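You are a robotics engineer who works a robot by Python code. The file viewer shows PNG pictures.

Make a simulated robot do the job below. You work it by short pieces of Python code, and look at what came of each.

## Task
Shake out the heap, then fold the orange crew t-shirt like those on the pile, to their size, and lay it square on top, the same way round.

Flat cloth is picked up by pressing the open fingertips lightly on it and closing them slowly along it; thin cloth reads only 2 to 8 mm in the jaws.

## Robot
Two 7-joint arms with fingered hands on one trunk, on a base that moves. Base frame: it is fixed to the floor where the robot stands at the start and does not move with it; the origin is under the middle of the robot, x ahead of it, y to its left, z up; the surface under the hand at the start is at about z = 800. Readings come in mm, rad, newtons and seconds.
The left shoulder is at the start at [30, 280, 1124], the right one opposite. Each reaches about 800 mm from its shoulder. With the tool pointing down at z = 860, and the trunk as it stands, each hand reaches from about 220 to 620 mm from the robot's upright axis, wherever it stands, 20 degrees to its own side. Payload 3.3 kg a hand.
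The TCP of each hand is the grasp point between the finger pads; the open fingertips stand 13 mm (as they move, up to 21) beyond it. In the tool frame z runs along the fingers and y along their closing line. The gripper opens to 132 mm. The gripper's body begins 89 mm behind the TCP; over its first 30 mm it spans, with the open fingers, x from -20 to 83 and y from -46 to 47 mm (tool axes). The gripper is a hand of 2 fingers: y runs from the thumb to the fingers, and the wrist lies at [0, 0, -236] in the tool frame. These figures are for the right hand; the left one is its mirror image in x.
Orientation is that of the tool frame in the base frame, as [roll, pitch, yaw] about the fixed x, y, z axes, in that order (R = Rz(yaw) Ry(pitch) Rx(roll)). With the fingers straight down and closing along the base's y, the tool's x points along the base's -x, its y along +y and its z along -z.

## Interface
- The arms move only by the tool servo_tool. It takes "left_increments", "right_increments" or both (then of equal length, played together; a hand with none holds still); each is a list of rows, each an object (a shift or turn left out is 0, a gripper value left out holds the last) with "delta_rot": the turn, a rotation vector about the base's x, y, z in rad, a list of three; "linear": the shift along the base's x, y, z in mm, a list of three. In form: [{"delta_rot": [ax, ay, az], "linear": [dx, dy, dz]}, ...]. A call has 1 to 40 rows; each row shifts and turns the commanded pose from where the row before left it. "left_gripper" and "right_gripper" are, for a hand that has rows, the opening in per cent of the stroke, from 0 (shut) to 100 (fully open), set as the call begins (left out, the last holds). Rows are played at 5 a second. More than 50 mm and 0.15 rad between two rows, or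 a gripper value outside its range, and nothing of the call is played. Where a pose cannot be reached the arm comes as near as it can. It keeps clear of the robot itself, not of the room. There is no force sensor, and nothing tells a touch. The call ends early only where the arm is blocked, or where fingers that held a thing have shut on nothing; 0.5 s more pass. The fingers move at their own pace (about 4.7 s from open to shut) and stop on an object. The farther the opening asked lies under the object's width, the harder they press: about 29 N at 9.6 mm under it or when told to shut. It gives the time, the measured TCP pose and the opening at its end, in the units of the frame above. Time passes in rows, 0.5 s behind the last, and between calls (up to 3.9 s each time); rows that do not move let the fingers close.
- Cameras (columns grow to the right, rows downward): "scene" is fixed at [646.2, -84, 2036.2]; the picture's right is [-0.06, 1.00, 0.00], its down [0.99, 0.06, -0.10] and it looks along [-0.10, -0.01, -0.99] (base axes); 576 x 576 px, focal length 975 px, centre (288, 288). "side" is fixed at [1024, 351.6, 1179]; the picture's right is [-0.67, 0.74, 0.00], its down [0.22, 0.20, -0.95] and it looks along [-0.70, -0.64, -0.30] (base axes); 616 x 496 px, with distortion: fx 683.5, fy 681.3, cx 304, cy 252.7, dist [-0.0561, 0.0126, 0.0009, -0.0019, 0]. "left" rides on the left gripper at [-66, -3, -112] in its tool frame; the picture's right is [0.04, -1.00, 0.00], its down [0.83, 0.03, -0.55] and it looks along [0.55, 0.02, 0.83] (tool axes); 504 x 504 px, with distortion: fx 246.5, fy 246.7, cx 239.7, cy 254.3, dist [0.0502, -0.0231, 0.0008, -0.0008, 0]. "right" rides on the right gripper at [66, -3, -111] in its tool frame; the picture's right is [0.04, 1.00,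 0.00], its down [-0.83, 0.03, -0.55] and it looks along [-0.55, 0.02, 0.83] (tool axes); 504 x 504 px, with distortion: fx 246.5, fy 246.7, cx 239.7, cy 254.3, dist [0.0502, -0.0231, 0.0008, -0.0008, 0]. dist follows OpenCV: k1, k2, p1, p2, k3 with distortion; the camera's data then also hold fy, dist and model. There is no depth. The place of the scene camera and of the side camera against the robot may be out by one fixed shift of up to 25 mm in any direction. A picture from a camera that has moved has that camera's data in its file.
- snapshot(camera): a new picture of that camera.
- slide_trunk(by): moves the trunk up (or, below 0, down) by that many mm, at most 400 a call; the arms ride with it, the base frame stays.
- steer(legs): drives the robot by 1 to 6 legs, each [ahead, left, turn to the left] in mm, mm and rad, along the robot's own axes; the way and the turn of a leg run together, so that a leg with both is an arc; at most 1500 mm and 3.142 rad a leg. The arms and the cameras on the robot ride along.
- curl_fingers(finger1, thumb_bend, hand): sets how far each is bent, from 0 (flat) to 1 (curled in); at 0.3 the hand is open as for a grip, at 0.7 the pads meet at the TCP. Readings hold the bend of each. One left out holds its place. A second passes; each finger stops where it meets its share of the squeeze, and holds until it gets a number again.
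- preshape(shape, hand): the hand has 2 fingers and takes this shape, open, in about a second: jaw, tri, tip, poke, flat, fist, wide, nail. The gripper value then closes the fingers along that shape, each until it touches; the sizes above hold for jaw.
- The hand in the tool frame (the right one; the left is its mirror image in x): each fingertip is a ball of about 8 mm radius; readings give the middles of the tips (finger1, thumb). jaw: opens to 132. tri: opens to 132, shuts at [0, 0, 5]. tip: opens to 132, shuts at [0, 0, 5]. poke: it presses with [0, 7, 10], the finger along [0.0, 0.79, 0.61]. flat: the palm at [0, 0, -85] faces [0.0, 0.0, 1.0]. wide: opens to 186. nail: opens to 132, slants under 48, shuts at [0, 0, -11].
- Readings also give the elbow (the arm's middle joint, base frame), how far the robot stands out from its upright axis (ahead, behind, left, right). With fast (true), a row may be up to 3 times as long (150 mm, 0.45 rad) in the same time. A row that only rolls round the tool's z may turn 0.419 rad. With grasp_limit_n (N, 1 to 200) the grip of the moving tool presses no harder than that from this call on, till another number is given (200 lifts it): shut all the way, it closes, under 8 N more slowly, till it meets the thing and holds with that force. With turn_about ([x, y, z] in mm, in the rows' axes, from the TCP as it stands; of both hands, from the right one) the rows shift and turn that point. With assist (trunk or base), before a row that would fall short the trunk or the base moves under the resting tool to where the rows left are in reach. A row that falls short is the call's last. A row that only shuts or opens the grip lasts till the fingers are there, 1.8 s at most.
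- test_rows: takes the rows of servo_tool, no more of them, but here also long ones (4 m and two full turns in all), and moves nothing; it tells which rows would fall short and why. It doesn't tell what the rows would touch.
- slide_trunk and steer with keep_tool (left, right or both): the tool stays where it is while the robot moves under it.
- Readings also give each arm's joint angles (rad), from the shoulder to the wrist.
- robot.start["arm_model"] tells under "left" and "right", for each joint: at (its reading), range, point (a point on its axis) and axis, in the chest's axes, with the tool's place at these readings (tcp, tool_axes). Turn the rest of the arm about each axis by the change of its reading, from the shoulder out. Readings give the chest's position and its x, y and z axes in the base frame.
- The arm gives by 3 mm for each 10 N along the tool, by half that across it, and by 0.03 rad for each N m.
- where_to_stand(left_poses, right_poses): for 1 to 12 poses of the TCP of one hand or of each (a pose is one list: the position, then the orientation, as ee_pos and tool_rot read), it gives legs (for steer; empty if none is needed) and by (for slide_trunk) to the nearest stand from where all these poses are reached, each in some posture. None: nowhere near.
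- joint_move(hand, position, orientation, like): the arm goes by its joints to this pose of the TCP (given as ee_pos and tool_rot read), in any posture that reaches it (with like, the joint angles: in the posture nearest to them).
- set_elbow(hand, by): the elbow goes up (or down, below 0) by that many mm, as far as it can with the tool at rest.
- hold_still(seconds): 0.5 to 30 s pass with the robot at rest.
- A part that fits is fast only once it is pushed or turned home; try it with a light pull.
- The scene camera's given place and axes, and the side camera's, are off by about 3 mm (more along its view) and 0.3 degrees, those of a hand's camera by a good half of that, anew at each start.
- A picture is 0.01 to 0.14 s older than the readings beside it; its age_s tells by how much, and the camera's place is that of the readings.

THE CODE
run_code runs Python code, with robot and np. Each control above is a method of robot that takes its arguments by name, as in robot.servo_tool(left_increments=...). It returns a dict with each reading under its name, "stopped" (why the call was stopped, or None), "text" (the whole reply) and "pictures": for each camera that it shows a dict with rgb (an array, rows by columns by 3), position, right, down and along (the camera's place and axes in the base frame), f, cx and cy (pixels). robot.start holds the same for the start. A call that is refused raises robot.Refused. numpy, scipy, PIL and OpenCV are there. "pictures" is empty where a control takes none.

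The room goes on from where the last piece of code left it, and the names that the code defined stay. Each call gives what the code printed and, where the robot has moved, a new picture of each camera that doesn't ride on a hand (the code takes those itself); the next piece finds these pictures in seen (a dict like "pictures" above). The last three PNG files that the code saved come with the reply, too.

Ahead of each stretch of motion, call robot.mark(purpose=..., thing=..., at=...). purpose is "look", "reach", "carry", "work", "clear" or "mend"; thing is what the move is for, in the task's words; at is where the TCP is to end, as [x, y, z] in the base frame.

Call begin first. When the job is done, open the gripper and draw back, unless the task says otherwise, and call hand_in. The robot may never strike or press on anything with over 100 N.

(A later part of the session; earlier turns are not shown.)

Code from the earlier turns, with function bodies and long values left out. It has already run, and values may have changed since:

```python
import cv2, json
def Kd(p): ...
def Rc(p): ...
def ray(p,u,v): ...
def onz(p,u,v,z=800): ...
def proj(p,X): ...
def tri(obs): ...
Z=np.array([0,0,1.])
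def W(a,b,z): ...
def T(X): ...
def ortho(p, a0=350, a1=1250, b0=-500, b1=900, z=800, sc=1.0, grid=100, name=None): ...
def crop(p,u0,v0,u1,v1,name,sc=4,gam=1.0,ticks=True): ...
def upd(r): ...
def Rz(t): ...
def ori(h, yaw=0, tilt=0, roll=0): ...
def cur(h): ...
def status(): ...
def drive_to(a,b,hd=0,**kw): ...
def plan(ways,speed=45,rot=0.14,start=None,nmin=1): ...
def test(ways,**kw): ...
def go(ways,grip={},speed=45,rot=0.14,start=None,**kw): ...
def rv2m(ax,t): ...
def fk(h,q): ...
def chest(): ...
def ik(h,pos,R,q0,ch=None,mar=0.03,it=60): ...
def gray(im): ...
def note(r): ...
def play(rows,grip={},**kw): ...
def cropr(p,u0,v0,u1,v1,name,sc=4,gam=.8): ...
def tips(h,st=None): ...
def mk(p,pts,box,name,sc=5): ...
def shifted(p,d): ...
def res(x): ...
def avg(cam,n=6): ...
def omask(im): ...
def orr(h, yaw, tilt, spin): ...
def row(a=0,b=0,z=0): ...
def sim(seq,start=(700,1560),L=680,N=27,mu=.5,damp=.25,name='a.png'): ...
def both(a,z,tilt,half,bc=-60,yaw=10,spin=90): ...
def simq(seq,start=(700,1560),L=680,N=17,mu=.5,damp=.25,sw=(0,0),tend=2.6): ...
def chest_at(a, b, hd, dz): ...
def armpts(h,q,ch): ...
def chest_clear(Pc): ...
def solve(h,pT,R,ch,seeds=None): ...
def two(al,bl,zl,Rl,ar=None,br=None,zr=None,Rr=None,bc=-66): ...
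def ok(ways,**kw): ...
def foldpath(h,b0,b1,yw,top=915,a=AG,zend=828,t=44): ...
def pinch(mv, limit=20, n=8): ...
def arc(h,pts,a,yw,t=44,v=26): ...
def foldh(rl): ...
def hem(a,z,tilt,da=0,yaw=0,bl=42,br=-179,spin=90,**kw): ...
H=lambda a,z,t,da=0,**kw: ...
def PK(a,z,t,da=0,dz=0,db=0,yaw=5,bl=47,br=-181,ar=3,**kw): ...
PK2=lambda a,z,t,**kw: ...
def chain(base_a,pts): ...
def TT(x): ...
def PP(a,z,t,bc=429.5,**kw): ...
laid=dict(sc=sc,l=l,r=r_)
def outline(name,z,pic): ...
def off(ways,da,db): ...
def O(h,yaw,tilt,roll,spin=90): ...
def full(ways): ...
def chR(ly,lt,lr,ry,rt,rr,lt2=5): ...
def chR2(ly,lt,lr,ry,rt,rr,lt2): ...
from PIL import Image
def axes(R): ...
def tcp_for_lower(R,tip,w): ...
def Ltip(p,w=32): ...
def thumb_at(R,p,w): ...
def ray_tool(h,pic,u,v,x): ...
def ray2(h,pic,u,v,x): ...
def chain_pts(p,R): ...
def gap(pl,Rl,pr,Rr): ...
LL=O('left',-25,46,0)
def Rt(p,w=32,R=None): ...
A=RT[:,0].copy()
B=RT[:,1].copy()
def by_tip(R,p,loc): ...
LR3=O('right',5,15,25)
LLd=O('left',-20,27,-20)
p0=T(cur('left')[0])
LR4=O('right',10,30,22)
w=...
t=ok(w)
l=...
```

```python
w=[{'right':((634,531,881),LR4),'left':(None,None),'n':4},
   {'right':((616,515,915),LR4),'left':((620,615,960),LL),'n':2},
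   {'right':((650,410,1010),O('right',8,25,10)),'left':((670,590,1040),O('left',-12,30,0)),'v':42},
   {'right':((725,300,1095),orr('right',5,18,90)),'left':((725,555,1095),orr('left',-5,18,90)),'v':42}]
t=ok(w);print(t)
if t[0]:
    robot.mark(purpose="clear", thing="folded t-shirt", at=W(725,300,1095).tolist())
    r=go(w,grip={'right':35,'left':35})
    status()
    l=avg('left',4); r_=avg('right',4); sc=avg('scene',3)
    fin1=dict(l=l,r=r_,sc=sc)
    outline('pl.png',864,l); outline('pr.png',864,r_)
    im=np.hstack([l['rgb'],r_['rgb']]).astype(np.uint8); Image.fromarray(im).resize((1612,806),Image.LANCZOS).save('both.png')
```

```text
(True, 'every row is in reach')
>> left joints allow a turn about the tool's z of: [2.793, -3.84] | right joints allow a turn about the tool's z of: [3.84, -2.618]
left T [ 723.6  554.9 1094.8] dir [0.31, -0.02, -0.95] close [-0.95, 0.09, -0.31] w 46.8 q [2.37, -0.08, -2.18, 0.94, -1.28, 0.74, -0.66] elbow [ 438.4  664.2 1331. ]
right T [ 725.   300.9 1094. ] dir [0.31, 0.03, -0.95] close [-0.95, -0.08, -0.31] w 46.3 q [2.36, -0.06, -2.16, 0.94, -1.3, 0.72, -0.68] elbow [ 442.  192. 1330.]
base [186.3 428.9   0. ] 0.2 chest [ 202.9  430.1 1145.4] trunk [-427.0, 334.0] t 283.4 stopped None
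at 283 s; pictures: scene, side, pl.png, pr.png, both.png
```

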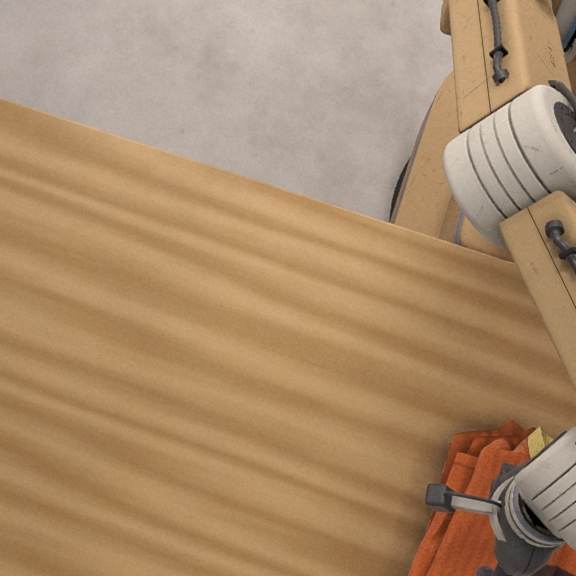

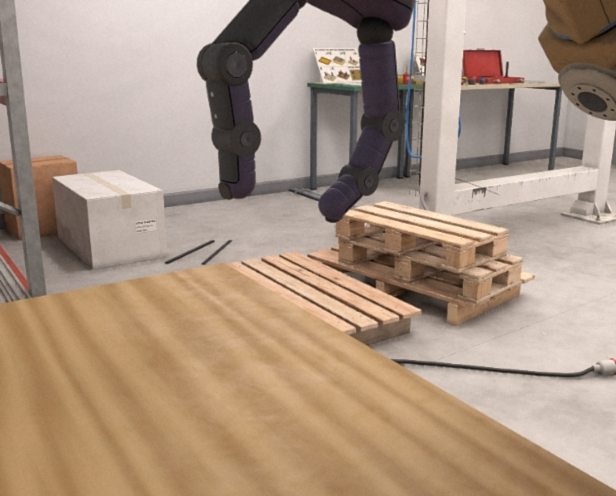

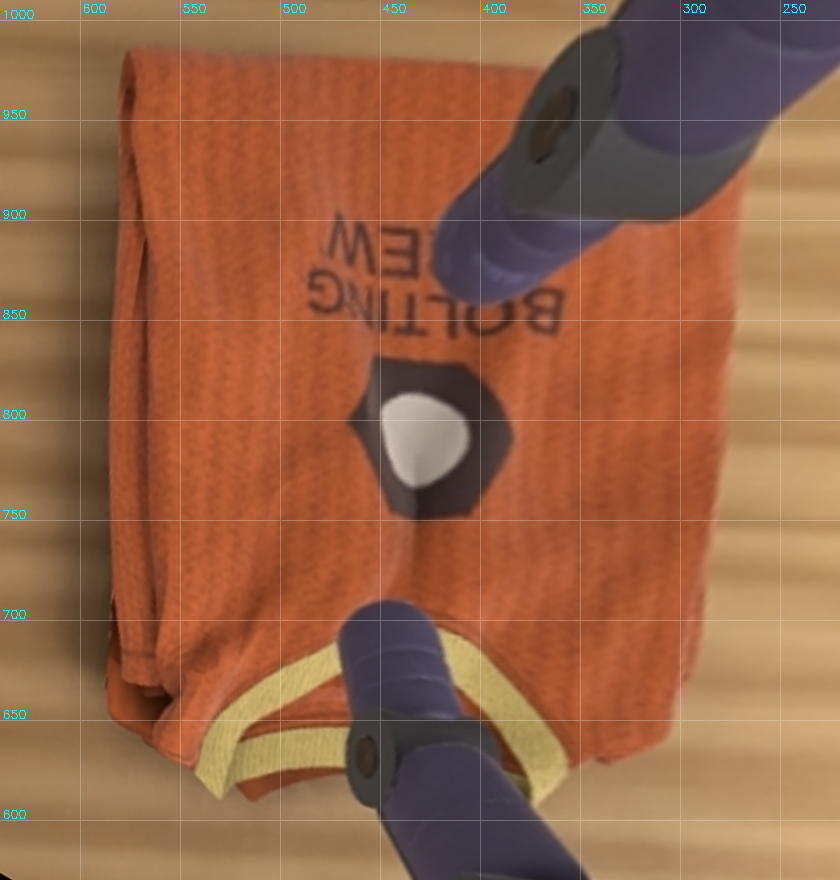

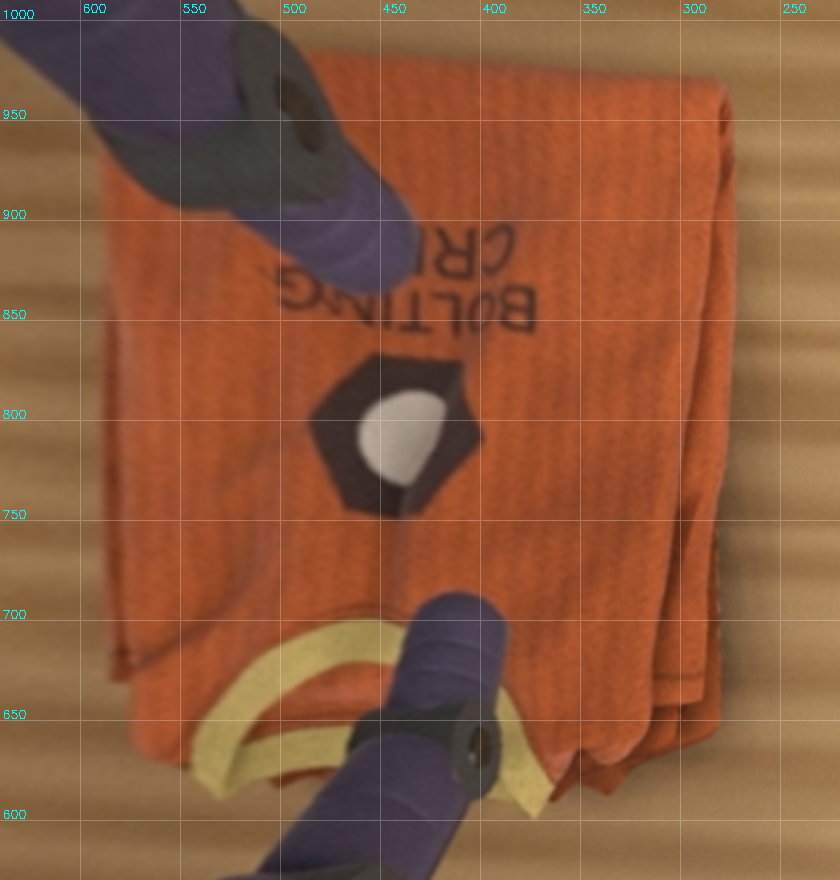

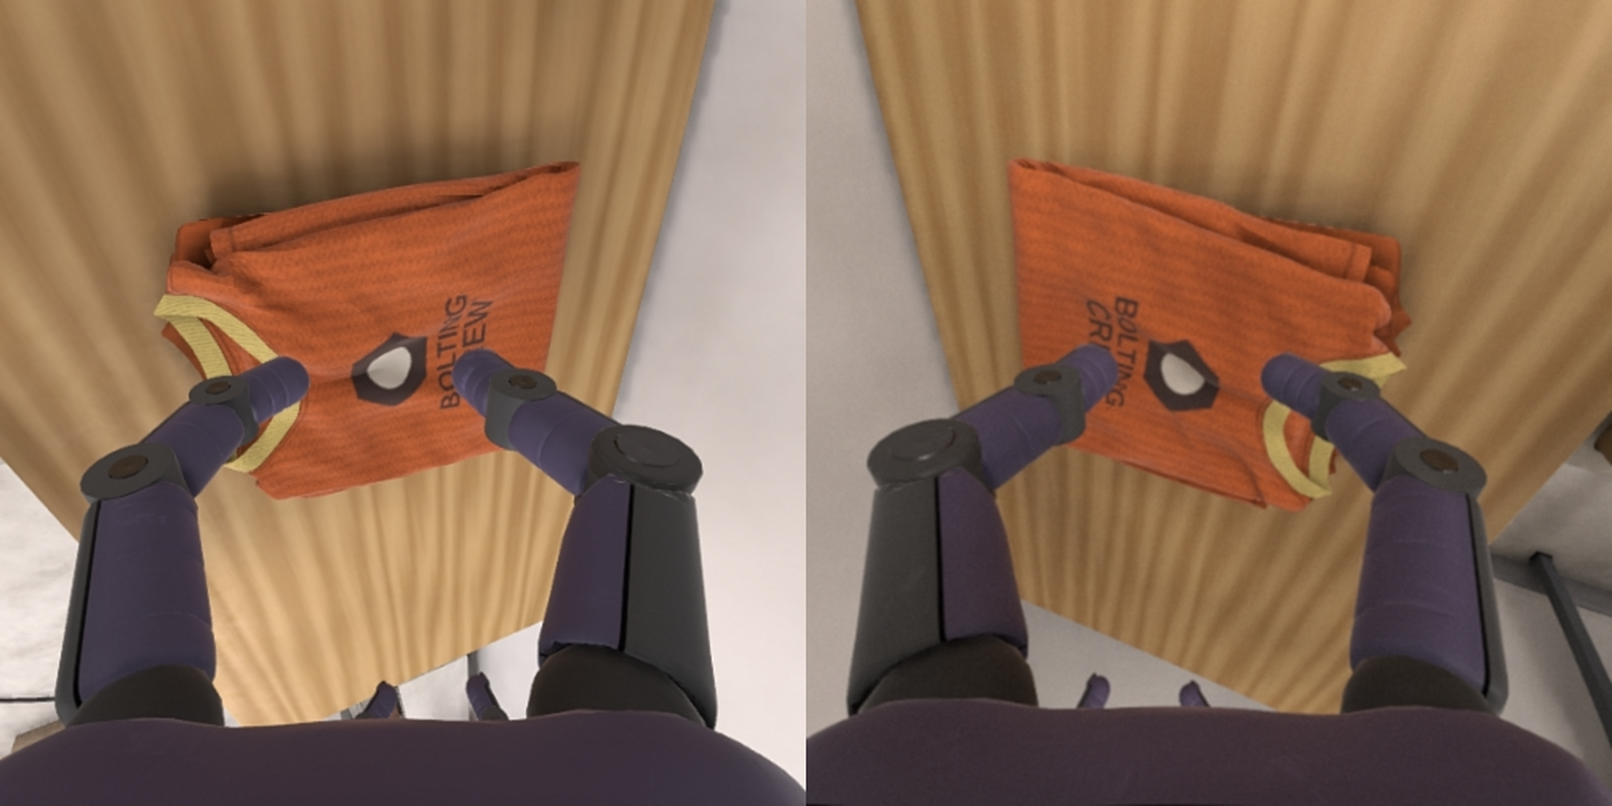

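```python
crop(l,185,195,300,275,'a.png',8,1.0); crop(r_,185,175,300,275,'b.png',8,1.0)
def heightmap(pl,pr,pts,half=16):
    out=[]
    def patch(p,a,b,z):
        g=np.arange(-half,half+.1,1.0); aa,bb=np.meshgrid(a+g,b+g,indexing='ij')
        X=aa[...,None]*A+bb[...,None]*B+z*Z
        d=X-np.array(p['position']); x=d@np.array(p['right']); y=d@np.array(p['down']); zz=d@np.array(p['along'])
        x,y=x/zz,y/zz; r2=x*x+y*y; k=1+0.0502*r2-0.0231*r2*r2
        u=(p['cx']+p['f']*x*k).astype(np.float32); v=(p['cy']+p['f']*y*k).astype(np.float32)
        im=cv2.remap(p['rgb'].astype(np.float32).mean(2),u,v,cv2.INTER_LINEAR); im-=im.mean(); return im/(im.std()+1e-6)
    for a,b in pts:
        zs=np.arange(850,910,1.0); sc_=[(patch(pl,a,b,z)*patch(pr,a,b,z)).mean() for z in zs]
        i=int(np.argmax(sc_)); out.append((a,b,zs[i],round(float(sc_[i]),2)))
    return out
import cv2
print(heightmap(l,r_,[(755,460),(755,420),(770,440),(790,470),(790,445),(790,415),(795,395),(820,455),(825,410),(850,480),(850,440),(850,390),(690,490),(650,525),(660,380)]))
print(heightmap(laid['l'],laid['r'],[(775,450),(810,430),(850,410),(870,480),(870,390)]))
```

```text
[(755, 460, np.float64(874.0), 0.47), (755, 420, np.float64(877.0), 0.82), (770, 440, np.float64(873.0), 0.88), (790, 470, np.float64(874.0), 0.43), (790, 445, np.float64(873.0), 0.87), (790, 415, np.float64(875.0), 0.76), (795, 395, np.float64(876.0), 0.93), (820, 455, np.float64(868.0), 0.84), (825, 410, np.float64(874.0), 0.67), (850, 480, np.float64(875.0), 0.57), (850, 440, np.float64(862.0), 0.83), (850, 390, np.float64(875.0), 0.52), (690, 490, np.float64(875.0), 0.67), (650, 525, np.float64(864.0), 0.6), (660, 380, np.float64(864.0), 0.15)]
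[(775, 450, np.float64(871.0), 0.87), (810, 430, np.float64(869.0), 0.61), (850, 410, np.float64(865.0), 0.74), (870, 480, np.float64(864.0), 0.52), (870, 390, np.float64(872.0), 0.45)]
at 283 s; pictures: a.png, b.png
```

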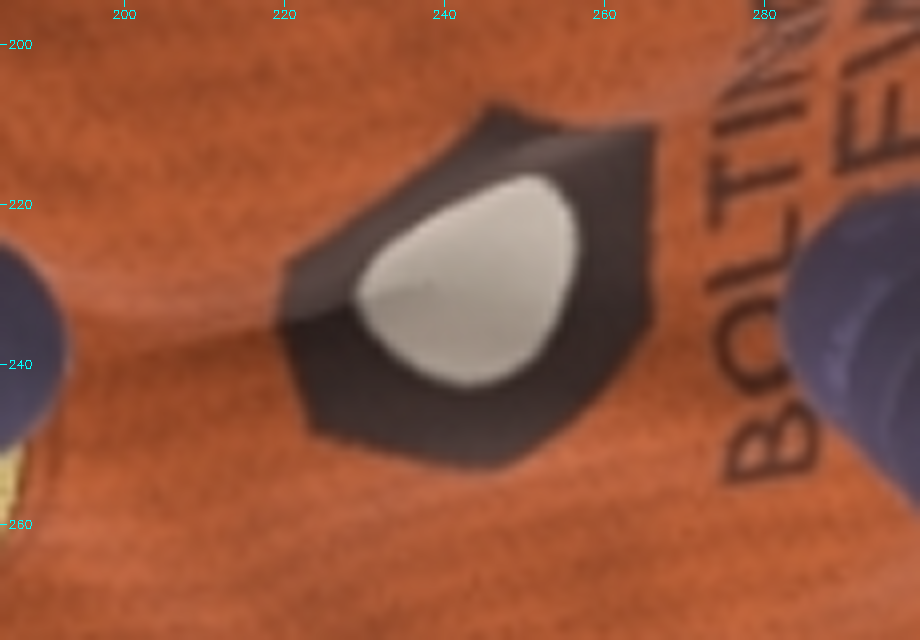

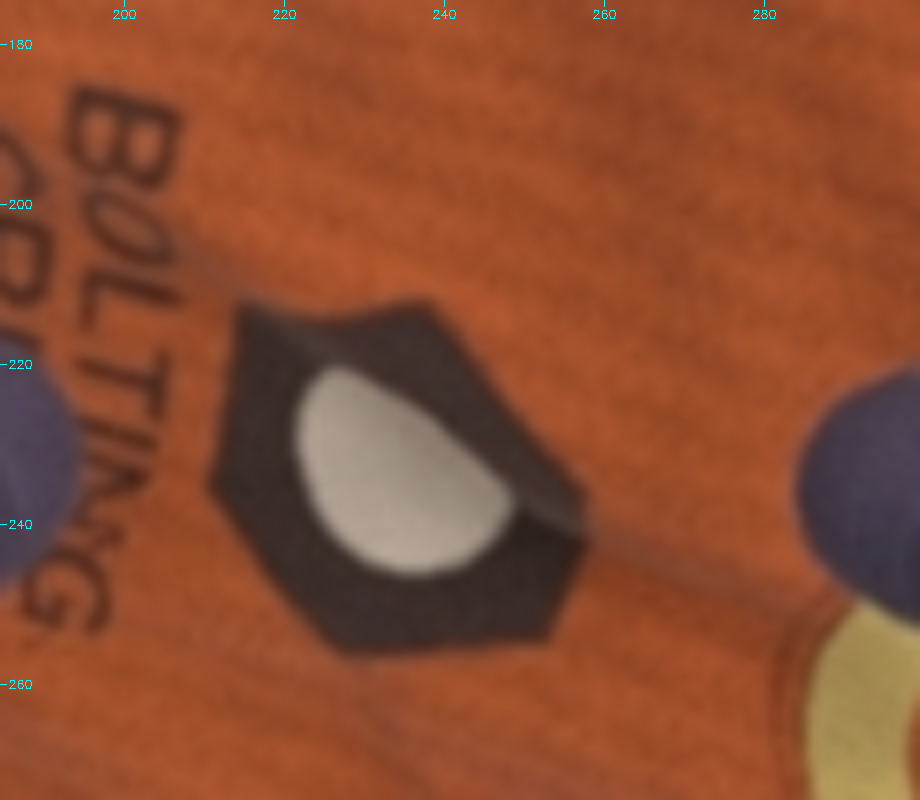

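```python
print('slab L',T(onz(l,111,143,850)).round(0),T(onz(l,128,136,850)).round(0))
LP=O('left',0,8,-15)
w=[{'left':((690,612,960),O('left',-2,12,-10)),'v':34},{'left':((668,607,880),LP),'v':28},{'left':((668,604,850),LP),'v':16},
   {'left':((667,581.5,850),LP),'n':5},{'left':(None,None),'n':1}]
w_after=[{'left':((667,602,856),LP),'n':2},{'left':((680,600,960),O('left',-2,12,-8)),'v':36},{'left':((700,570,1095),orr('left',-5,18,90)),'v':42}]
t=ok(w+w_after);print(t)
if t[0]:
    robot.mark(purpose="mend", thing="pile's top shirt", at=W(667,581.5,850).tolist())
    r=go(w,grip={'left':0},grasp_limit_n=20)
    status()
    print([T(x).round(1) for x in tips('left')])
    l=avg('left',4); r_=avg('right',4); sc=avg('scene',3)
    crop(l,0,0,504,504,'l.png',2,0.85); outline('pr.png',855,r_); crop(sc,390,400,576,576,'b.png',5,0.8)
```

```text
slab L [648. 582. 850.] [669. 586. 850.]
(True, 'every row is in reach')
>> left joints allow a turn about the tool's z of: [2.793, -3.665]
left T [667.2 581.1 849.5] dir [0.13, -0.26, -0.96] close [-0.99, 0.0, -0.14] w 0.0 q [1.86, 0.41, -2.0, 1.55, -0.94, 0.21, -0.4] elbow [ 488.9  804.3 1201. ]
right T [ 725.4  301.5 1094.2] dir [0.31, 0.03, -0.95] close [-0.95, -0.08, -0.31] w 46.3 q [2.37, -0.06, -2.2, 0.96, -1.26, 0.74, -0.65] elbow [ 439.3  190.3 1332. ]
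base [186.3 428.9   0. ] 0.3 chest [ 203.1  431.  1145.3] trunk [-427.0, 334.0] t 287.6 stopped None
[array([661.5, 580. , 844.1]), array([673.1, 579.9, 847. ])]
at 288 s; pictures: scene, side, l.png, pr.png, b.png
```

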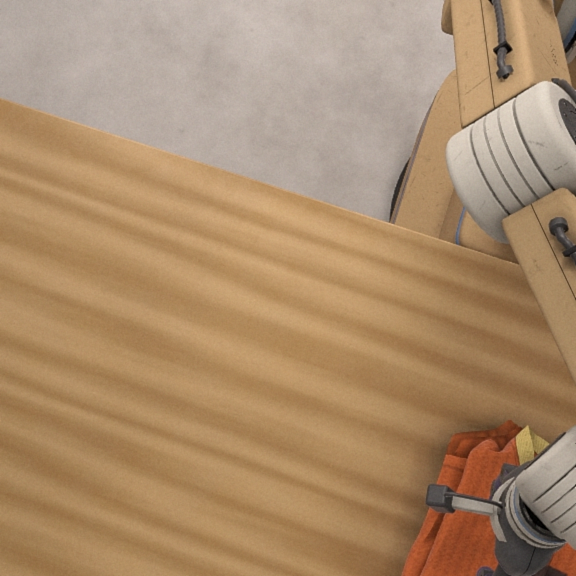

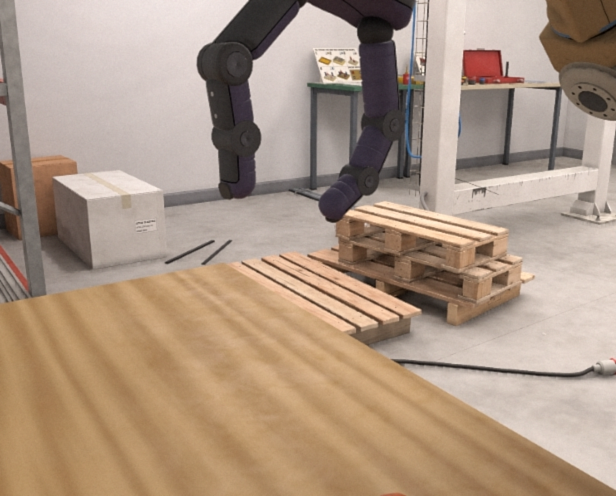

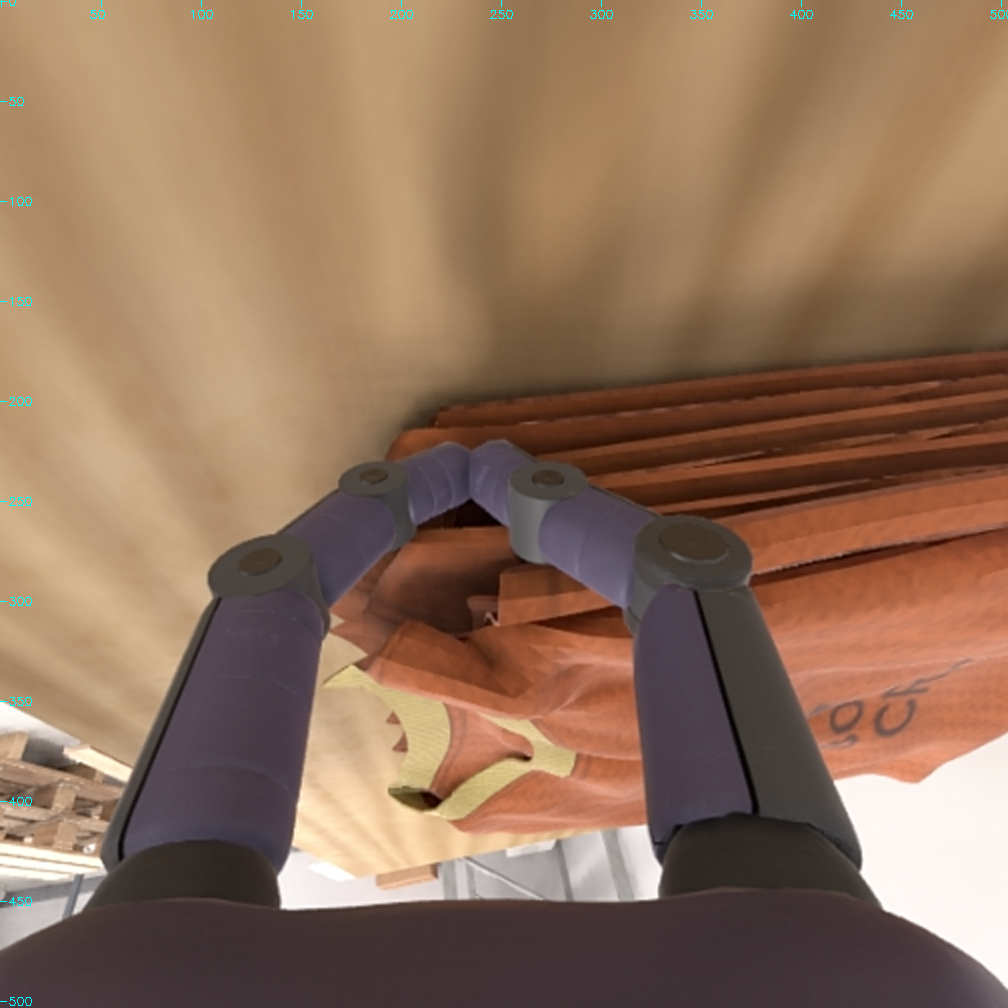

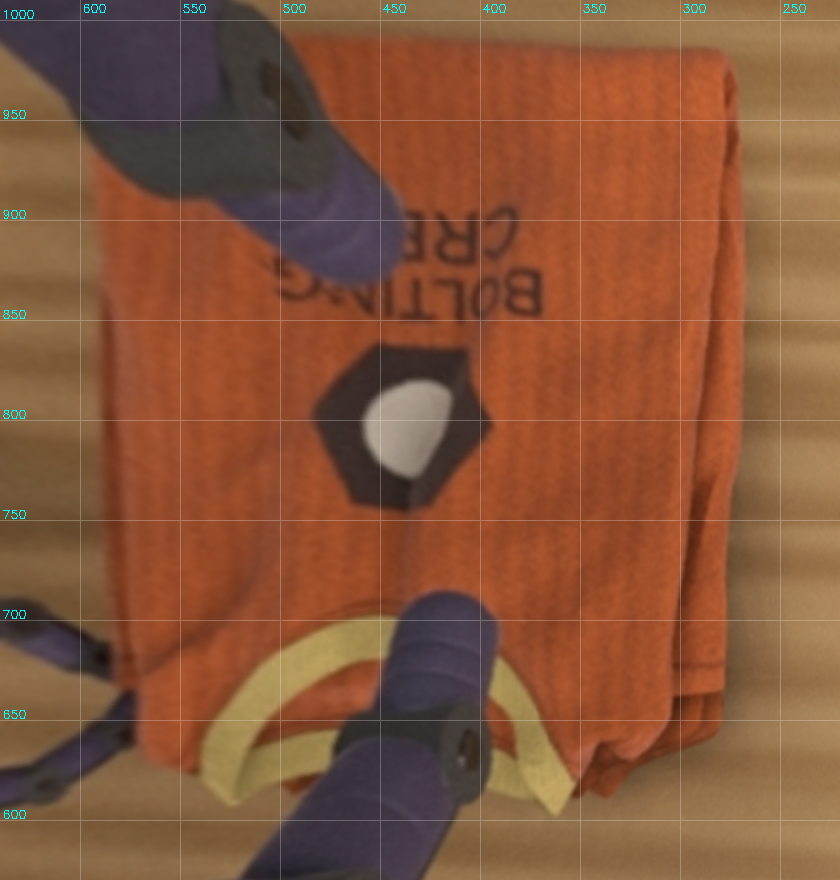

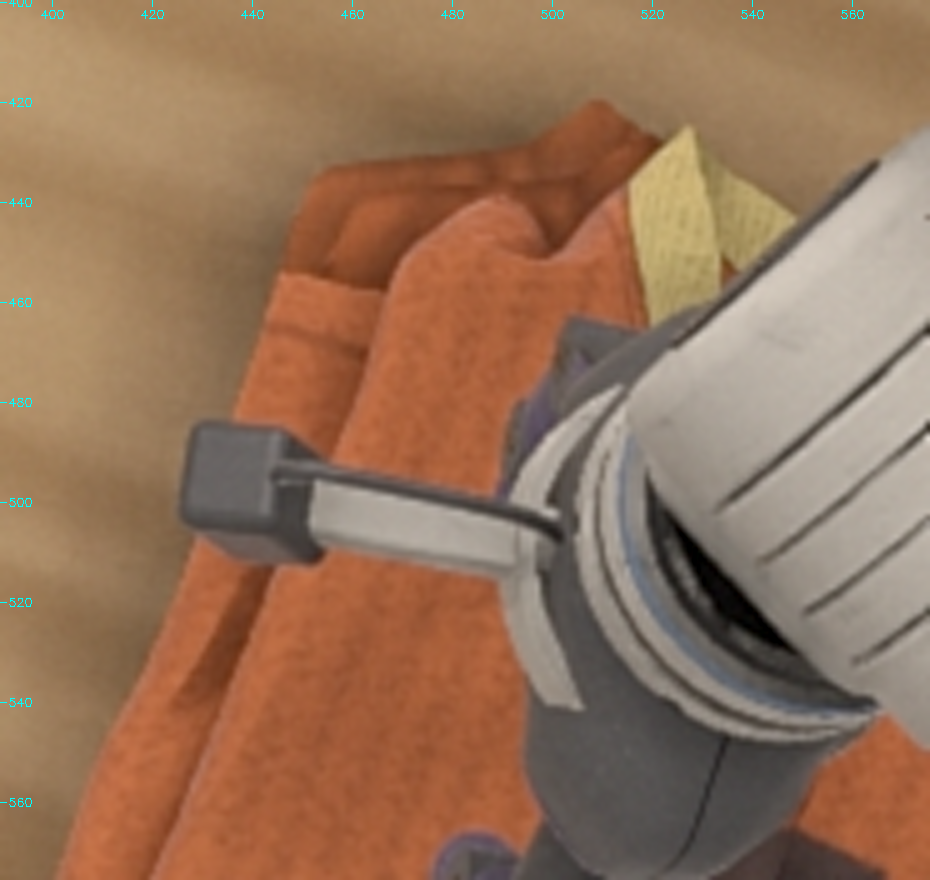

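```python
w_after=[{'left':((667,604,857),LP),'n':2},{'left':((682,606,960),O('left',-2,12,-8)),'v':36},{'left':((715,560,1095),orr('left',-5,18,90)),'v':42}]
robot.mark(purpose="clear", thing="pile", at=W(715,560,1095).tolist())
r=go(w_after[:1]); r=go(w_after[1:],grip={'left':60})
status()
l=avg('left',4); r_=avg('right',4); sc=avg('scene',3)
fin2=dict(l=l,r=r_,sc=sc)
outline('pl.png',866,l); outline('pr.png',866,r_)
im=np.hstack([l['rgb'],r_['rgb']]).astype(np.uint8); Image.fromarray(im).resize((1612,806),Image.LANCZOS).save('both.png')
```

```text
>> left joints allow a turn about the tool's z of: [2.793, -3.665]
>> left joints allow a turn about the tool's z of: [2.793, -3.665]
left T [ 714.8  560.2 1095. ] dir [0.31, -0.03, -0.95] close [-0.95, 0.08, -0.31] w 80.6 q [2.37, -0.02, -2.1, 1.01, -1.32, 0.67, -0.65] elbow [ 438.5  679.7 1334. ]
right T [ 725.3  300.6 1094.1] dir [0.31, 0.03, -0.95] close [-0.95, -0.08, -0.31] w 46.3 q [2.37, -0.06, -2.2, 0.96, -1.26, 0.75, -0.65] elbow [ 439.1  191.2 1332. ]
base [186.3 428.9   0. ] 0.2 chest [ 203.   430.2 1144.4] trunk [-427.0, 334.0] t 291.2 stopped None
at 291 s; pictures: scene, side, pl.png, pr.png, both.png
```

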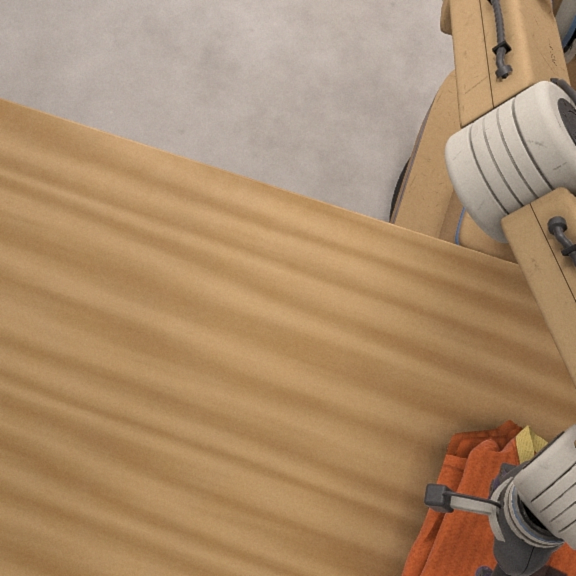

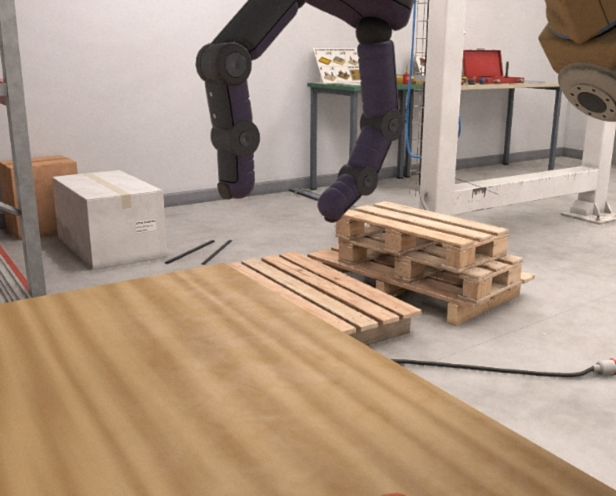

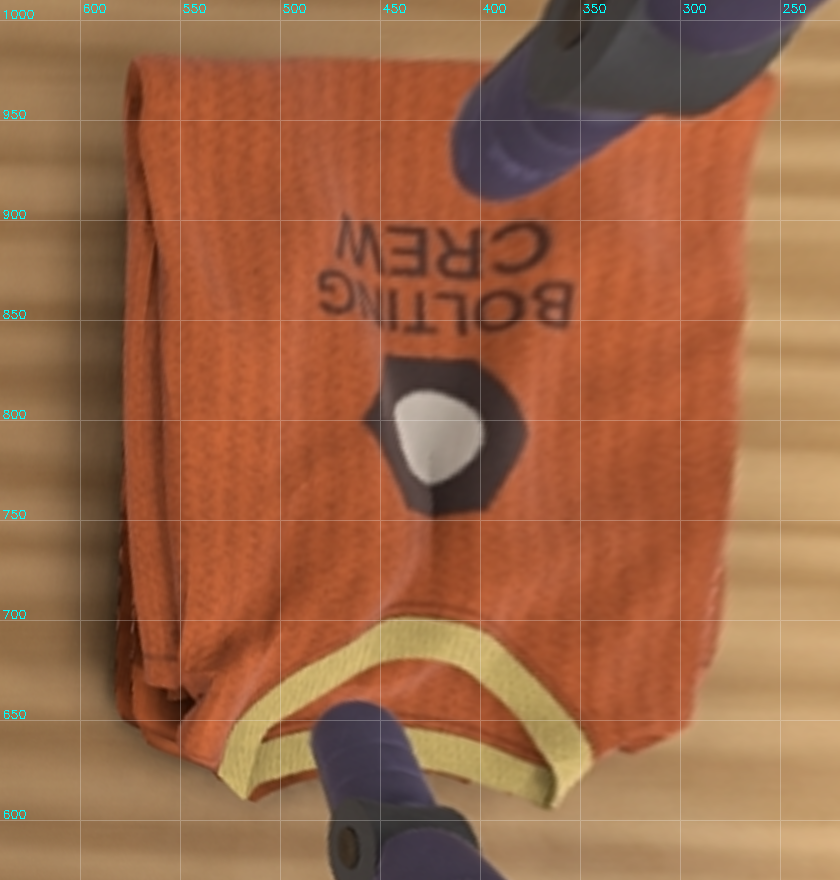

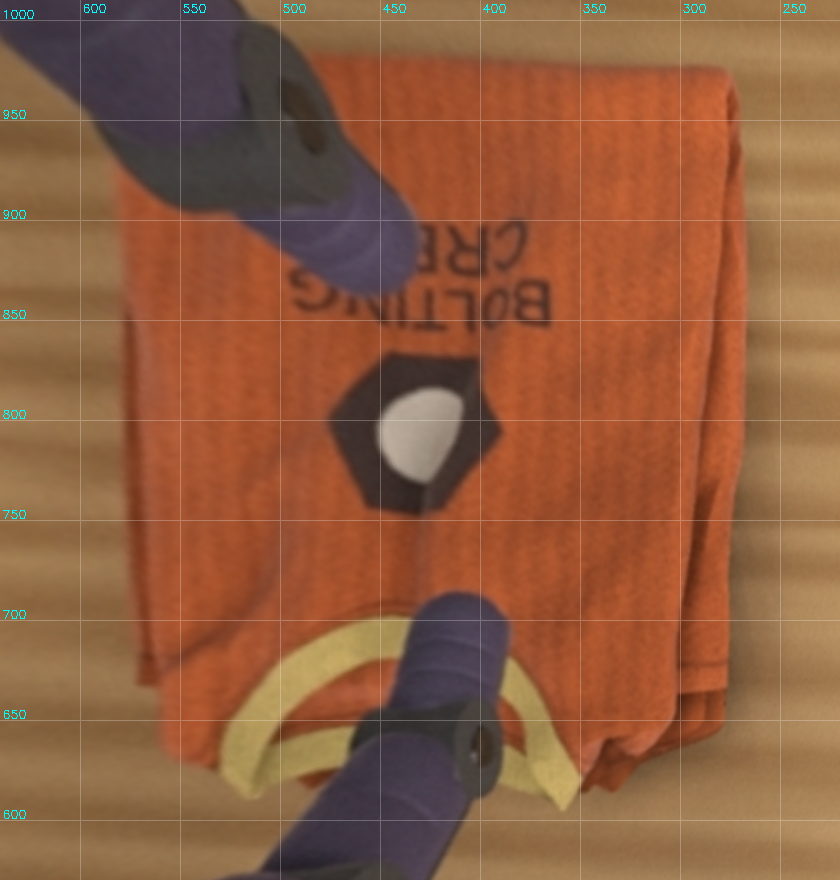

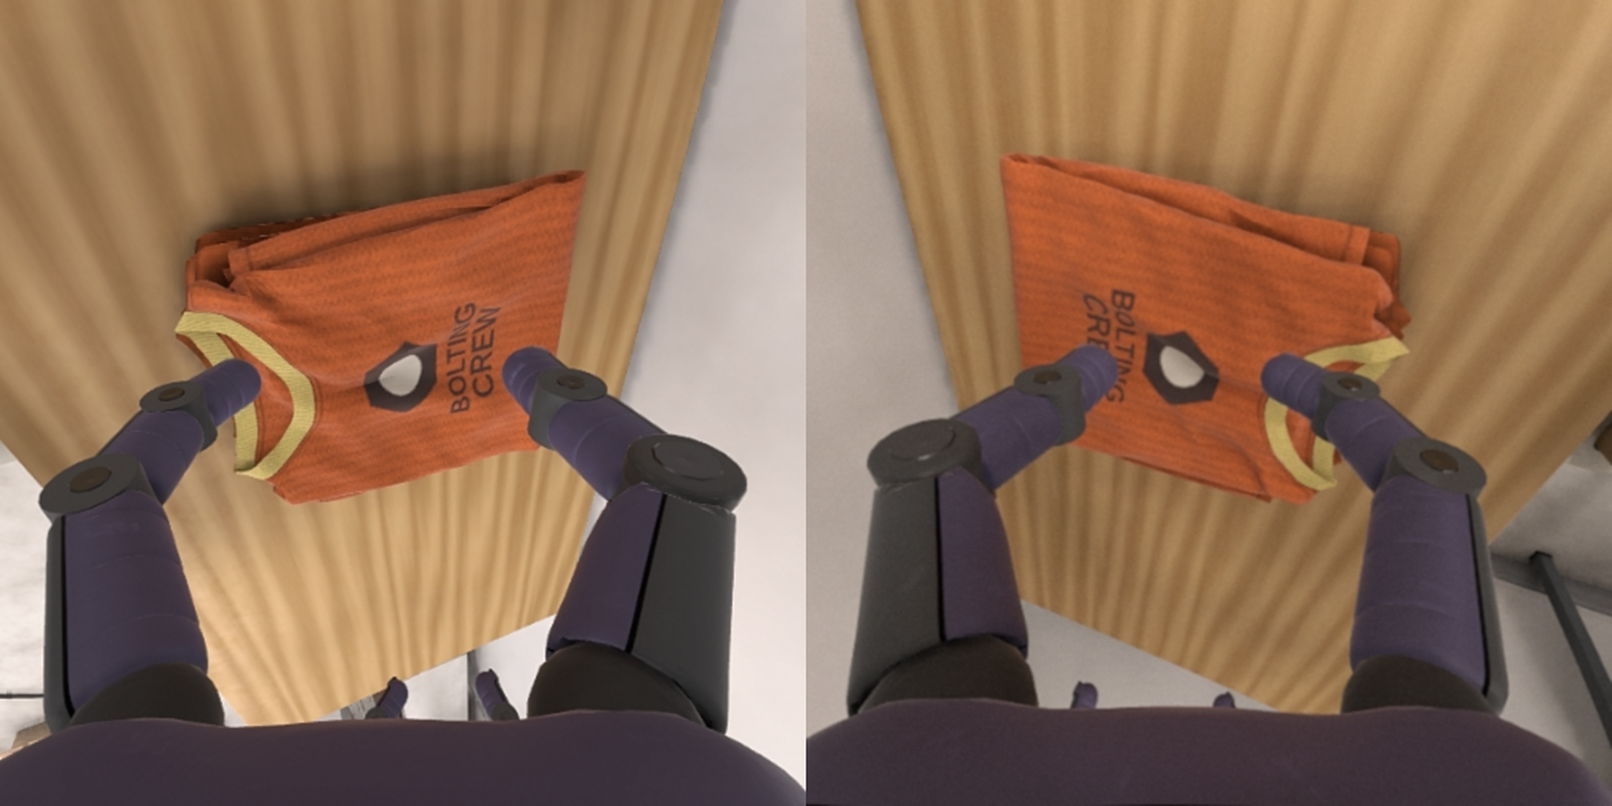

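```python
w=[{'left':((545,640,1075),orr('left',-5,22,90)),'right':((545,220,1075),orr('right',5,22,90)),'n':12}]
t=ok(w);print(t)
if t[0]:
    robot.mark(purpose="clear", thing="folded t-shirt", at=W(545,640,1075).tolist())
    r=go(w,grip={'left':100,'right':100})
    status()
    l=avg('left',4); r_=avg('right',4); sc=avg('scene',3)
    im=np.hstack([l['rgb'],r_['rgb']]).astype(np.uint8); Image.fromarray(im).resize((1612,806),Image.LANCZOS).save('both.png')
    crop(sc,390,400,576,576,'b.png',5,0.8)
    print('far right',TT(tri([(fin2['l'],336,281),(fin2['r'],124,99)])))
```

```text
(True, 'every row is in reach')
>> left joints allow a turn about the tool's z of: [2.967, -2.967] | right joints allow a turn about the tool's z of: [2.967, -2.967]
left T [ 544.8  641.1 1074.1] dir [0.37, -0.03, -0.93] close [-0.92, 0.08, -0.37] w 131.6 q [2.65, 0.58, -1.87, 2.26, -1.25, 0.46, 0.03] elbow [ 355.1  846.1 1365. ]
right T [ 544.8  220.2 1075.7] dir [0.37, 0.03, -0.93] close [-0.92, -0.08, -0.37] w 131.0 q [2.67, 0.58, -1.88, 2.26, -1.23, 0.47, 0.03] elbow [ 352.8   13.9 1367. ]
base [186.3 428.9   0. ] 0.2 chest [ 201.2  430.1 1145.3] trunk [-427.0, 334.0] t 294.8 stopped None
far right (array([954.3, 273.8, 886.3]), [0.4, 0.4])
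at 295 s; pictures: scene, side, both.png, b.png
```

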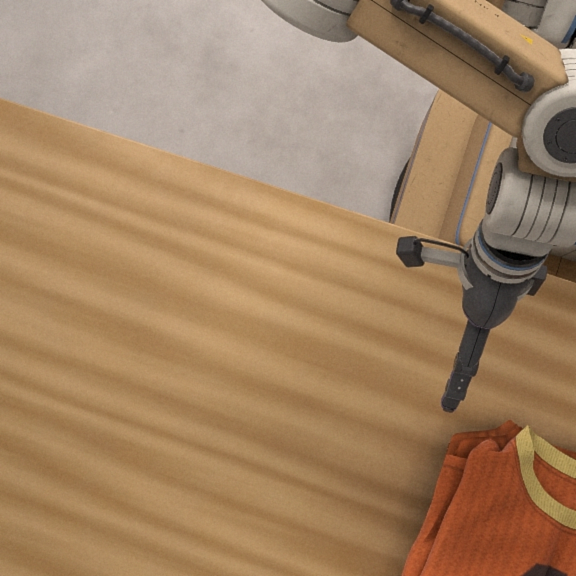

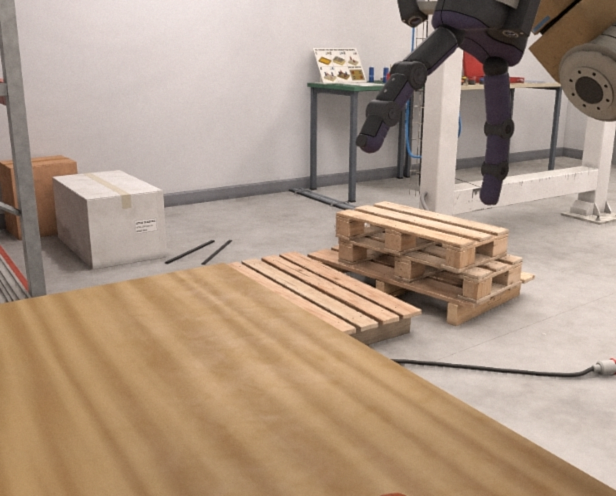

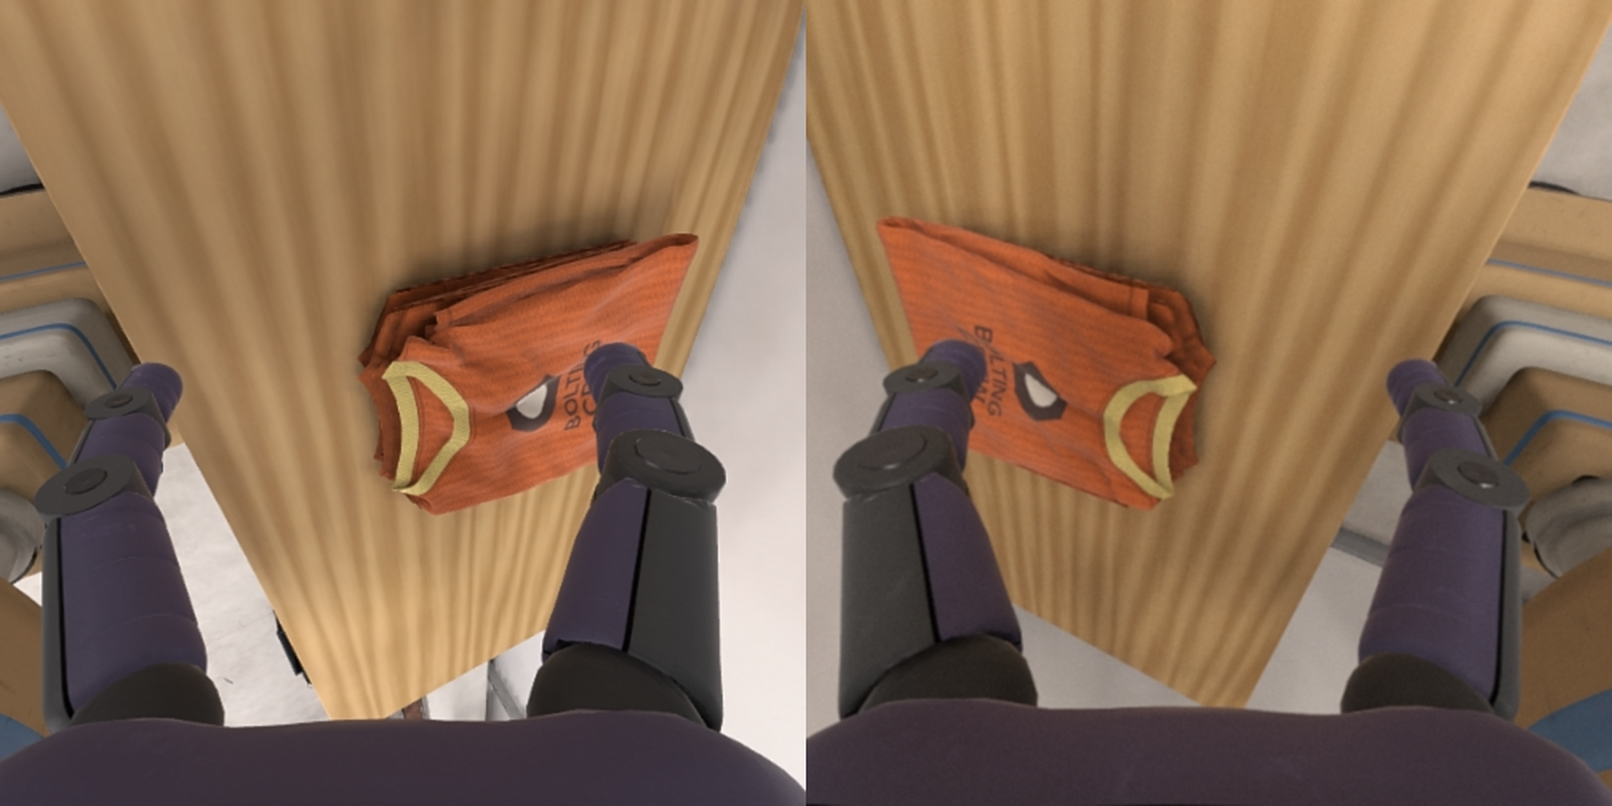

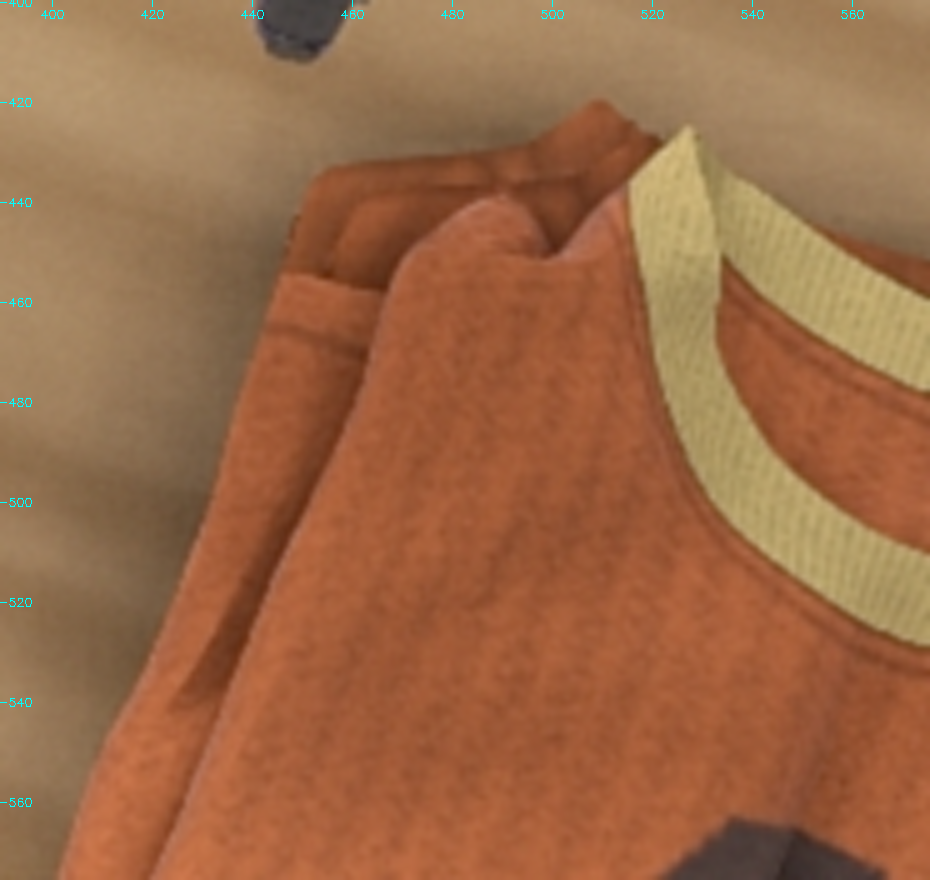

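Request:
hand_in()

```text
Handed in.
```

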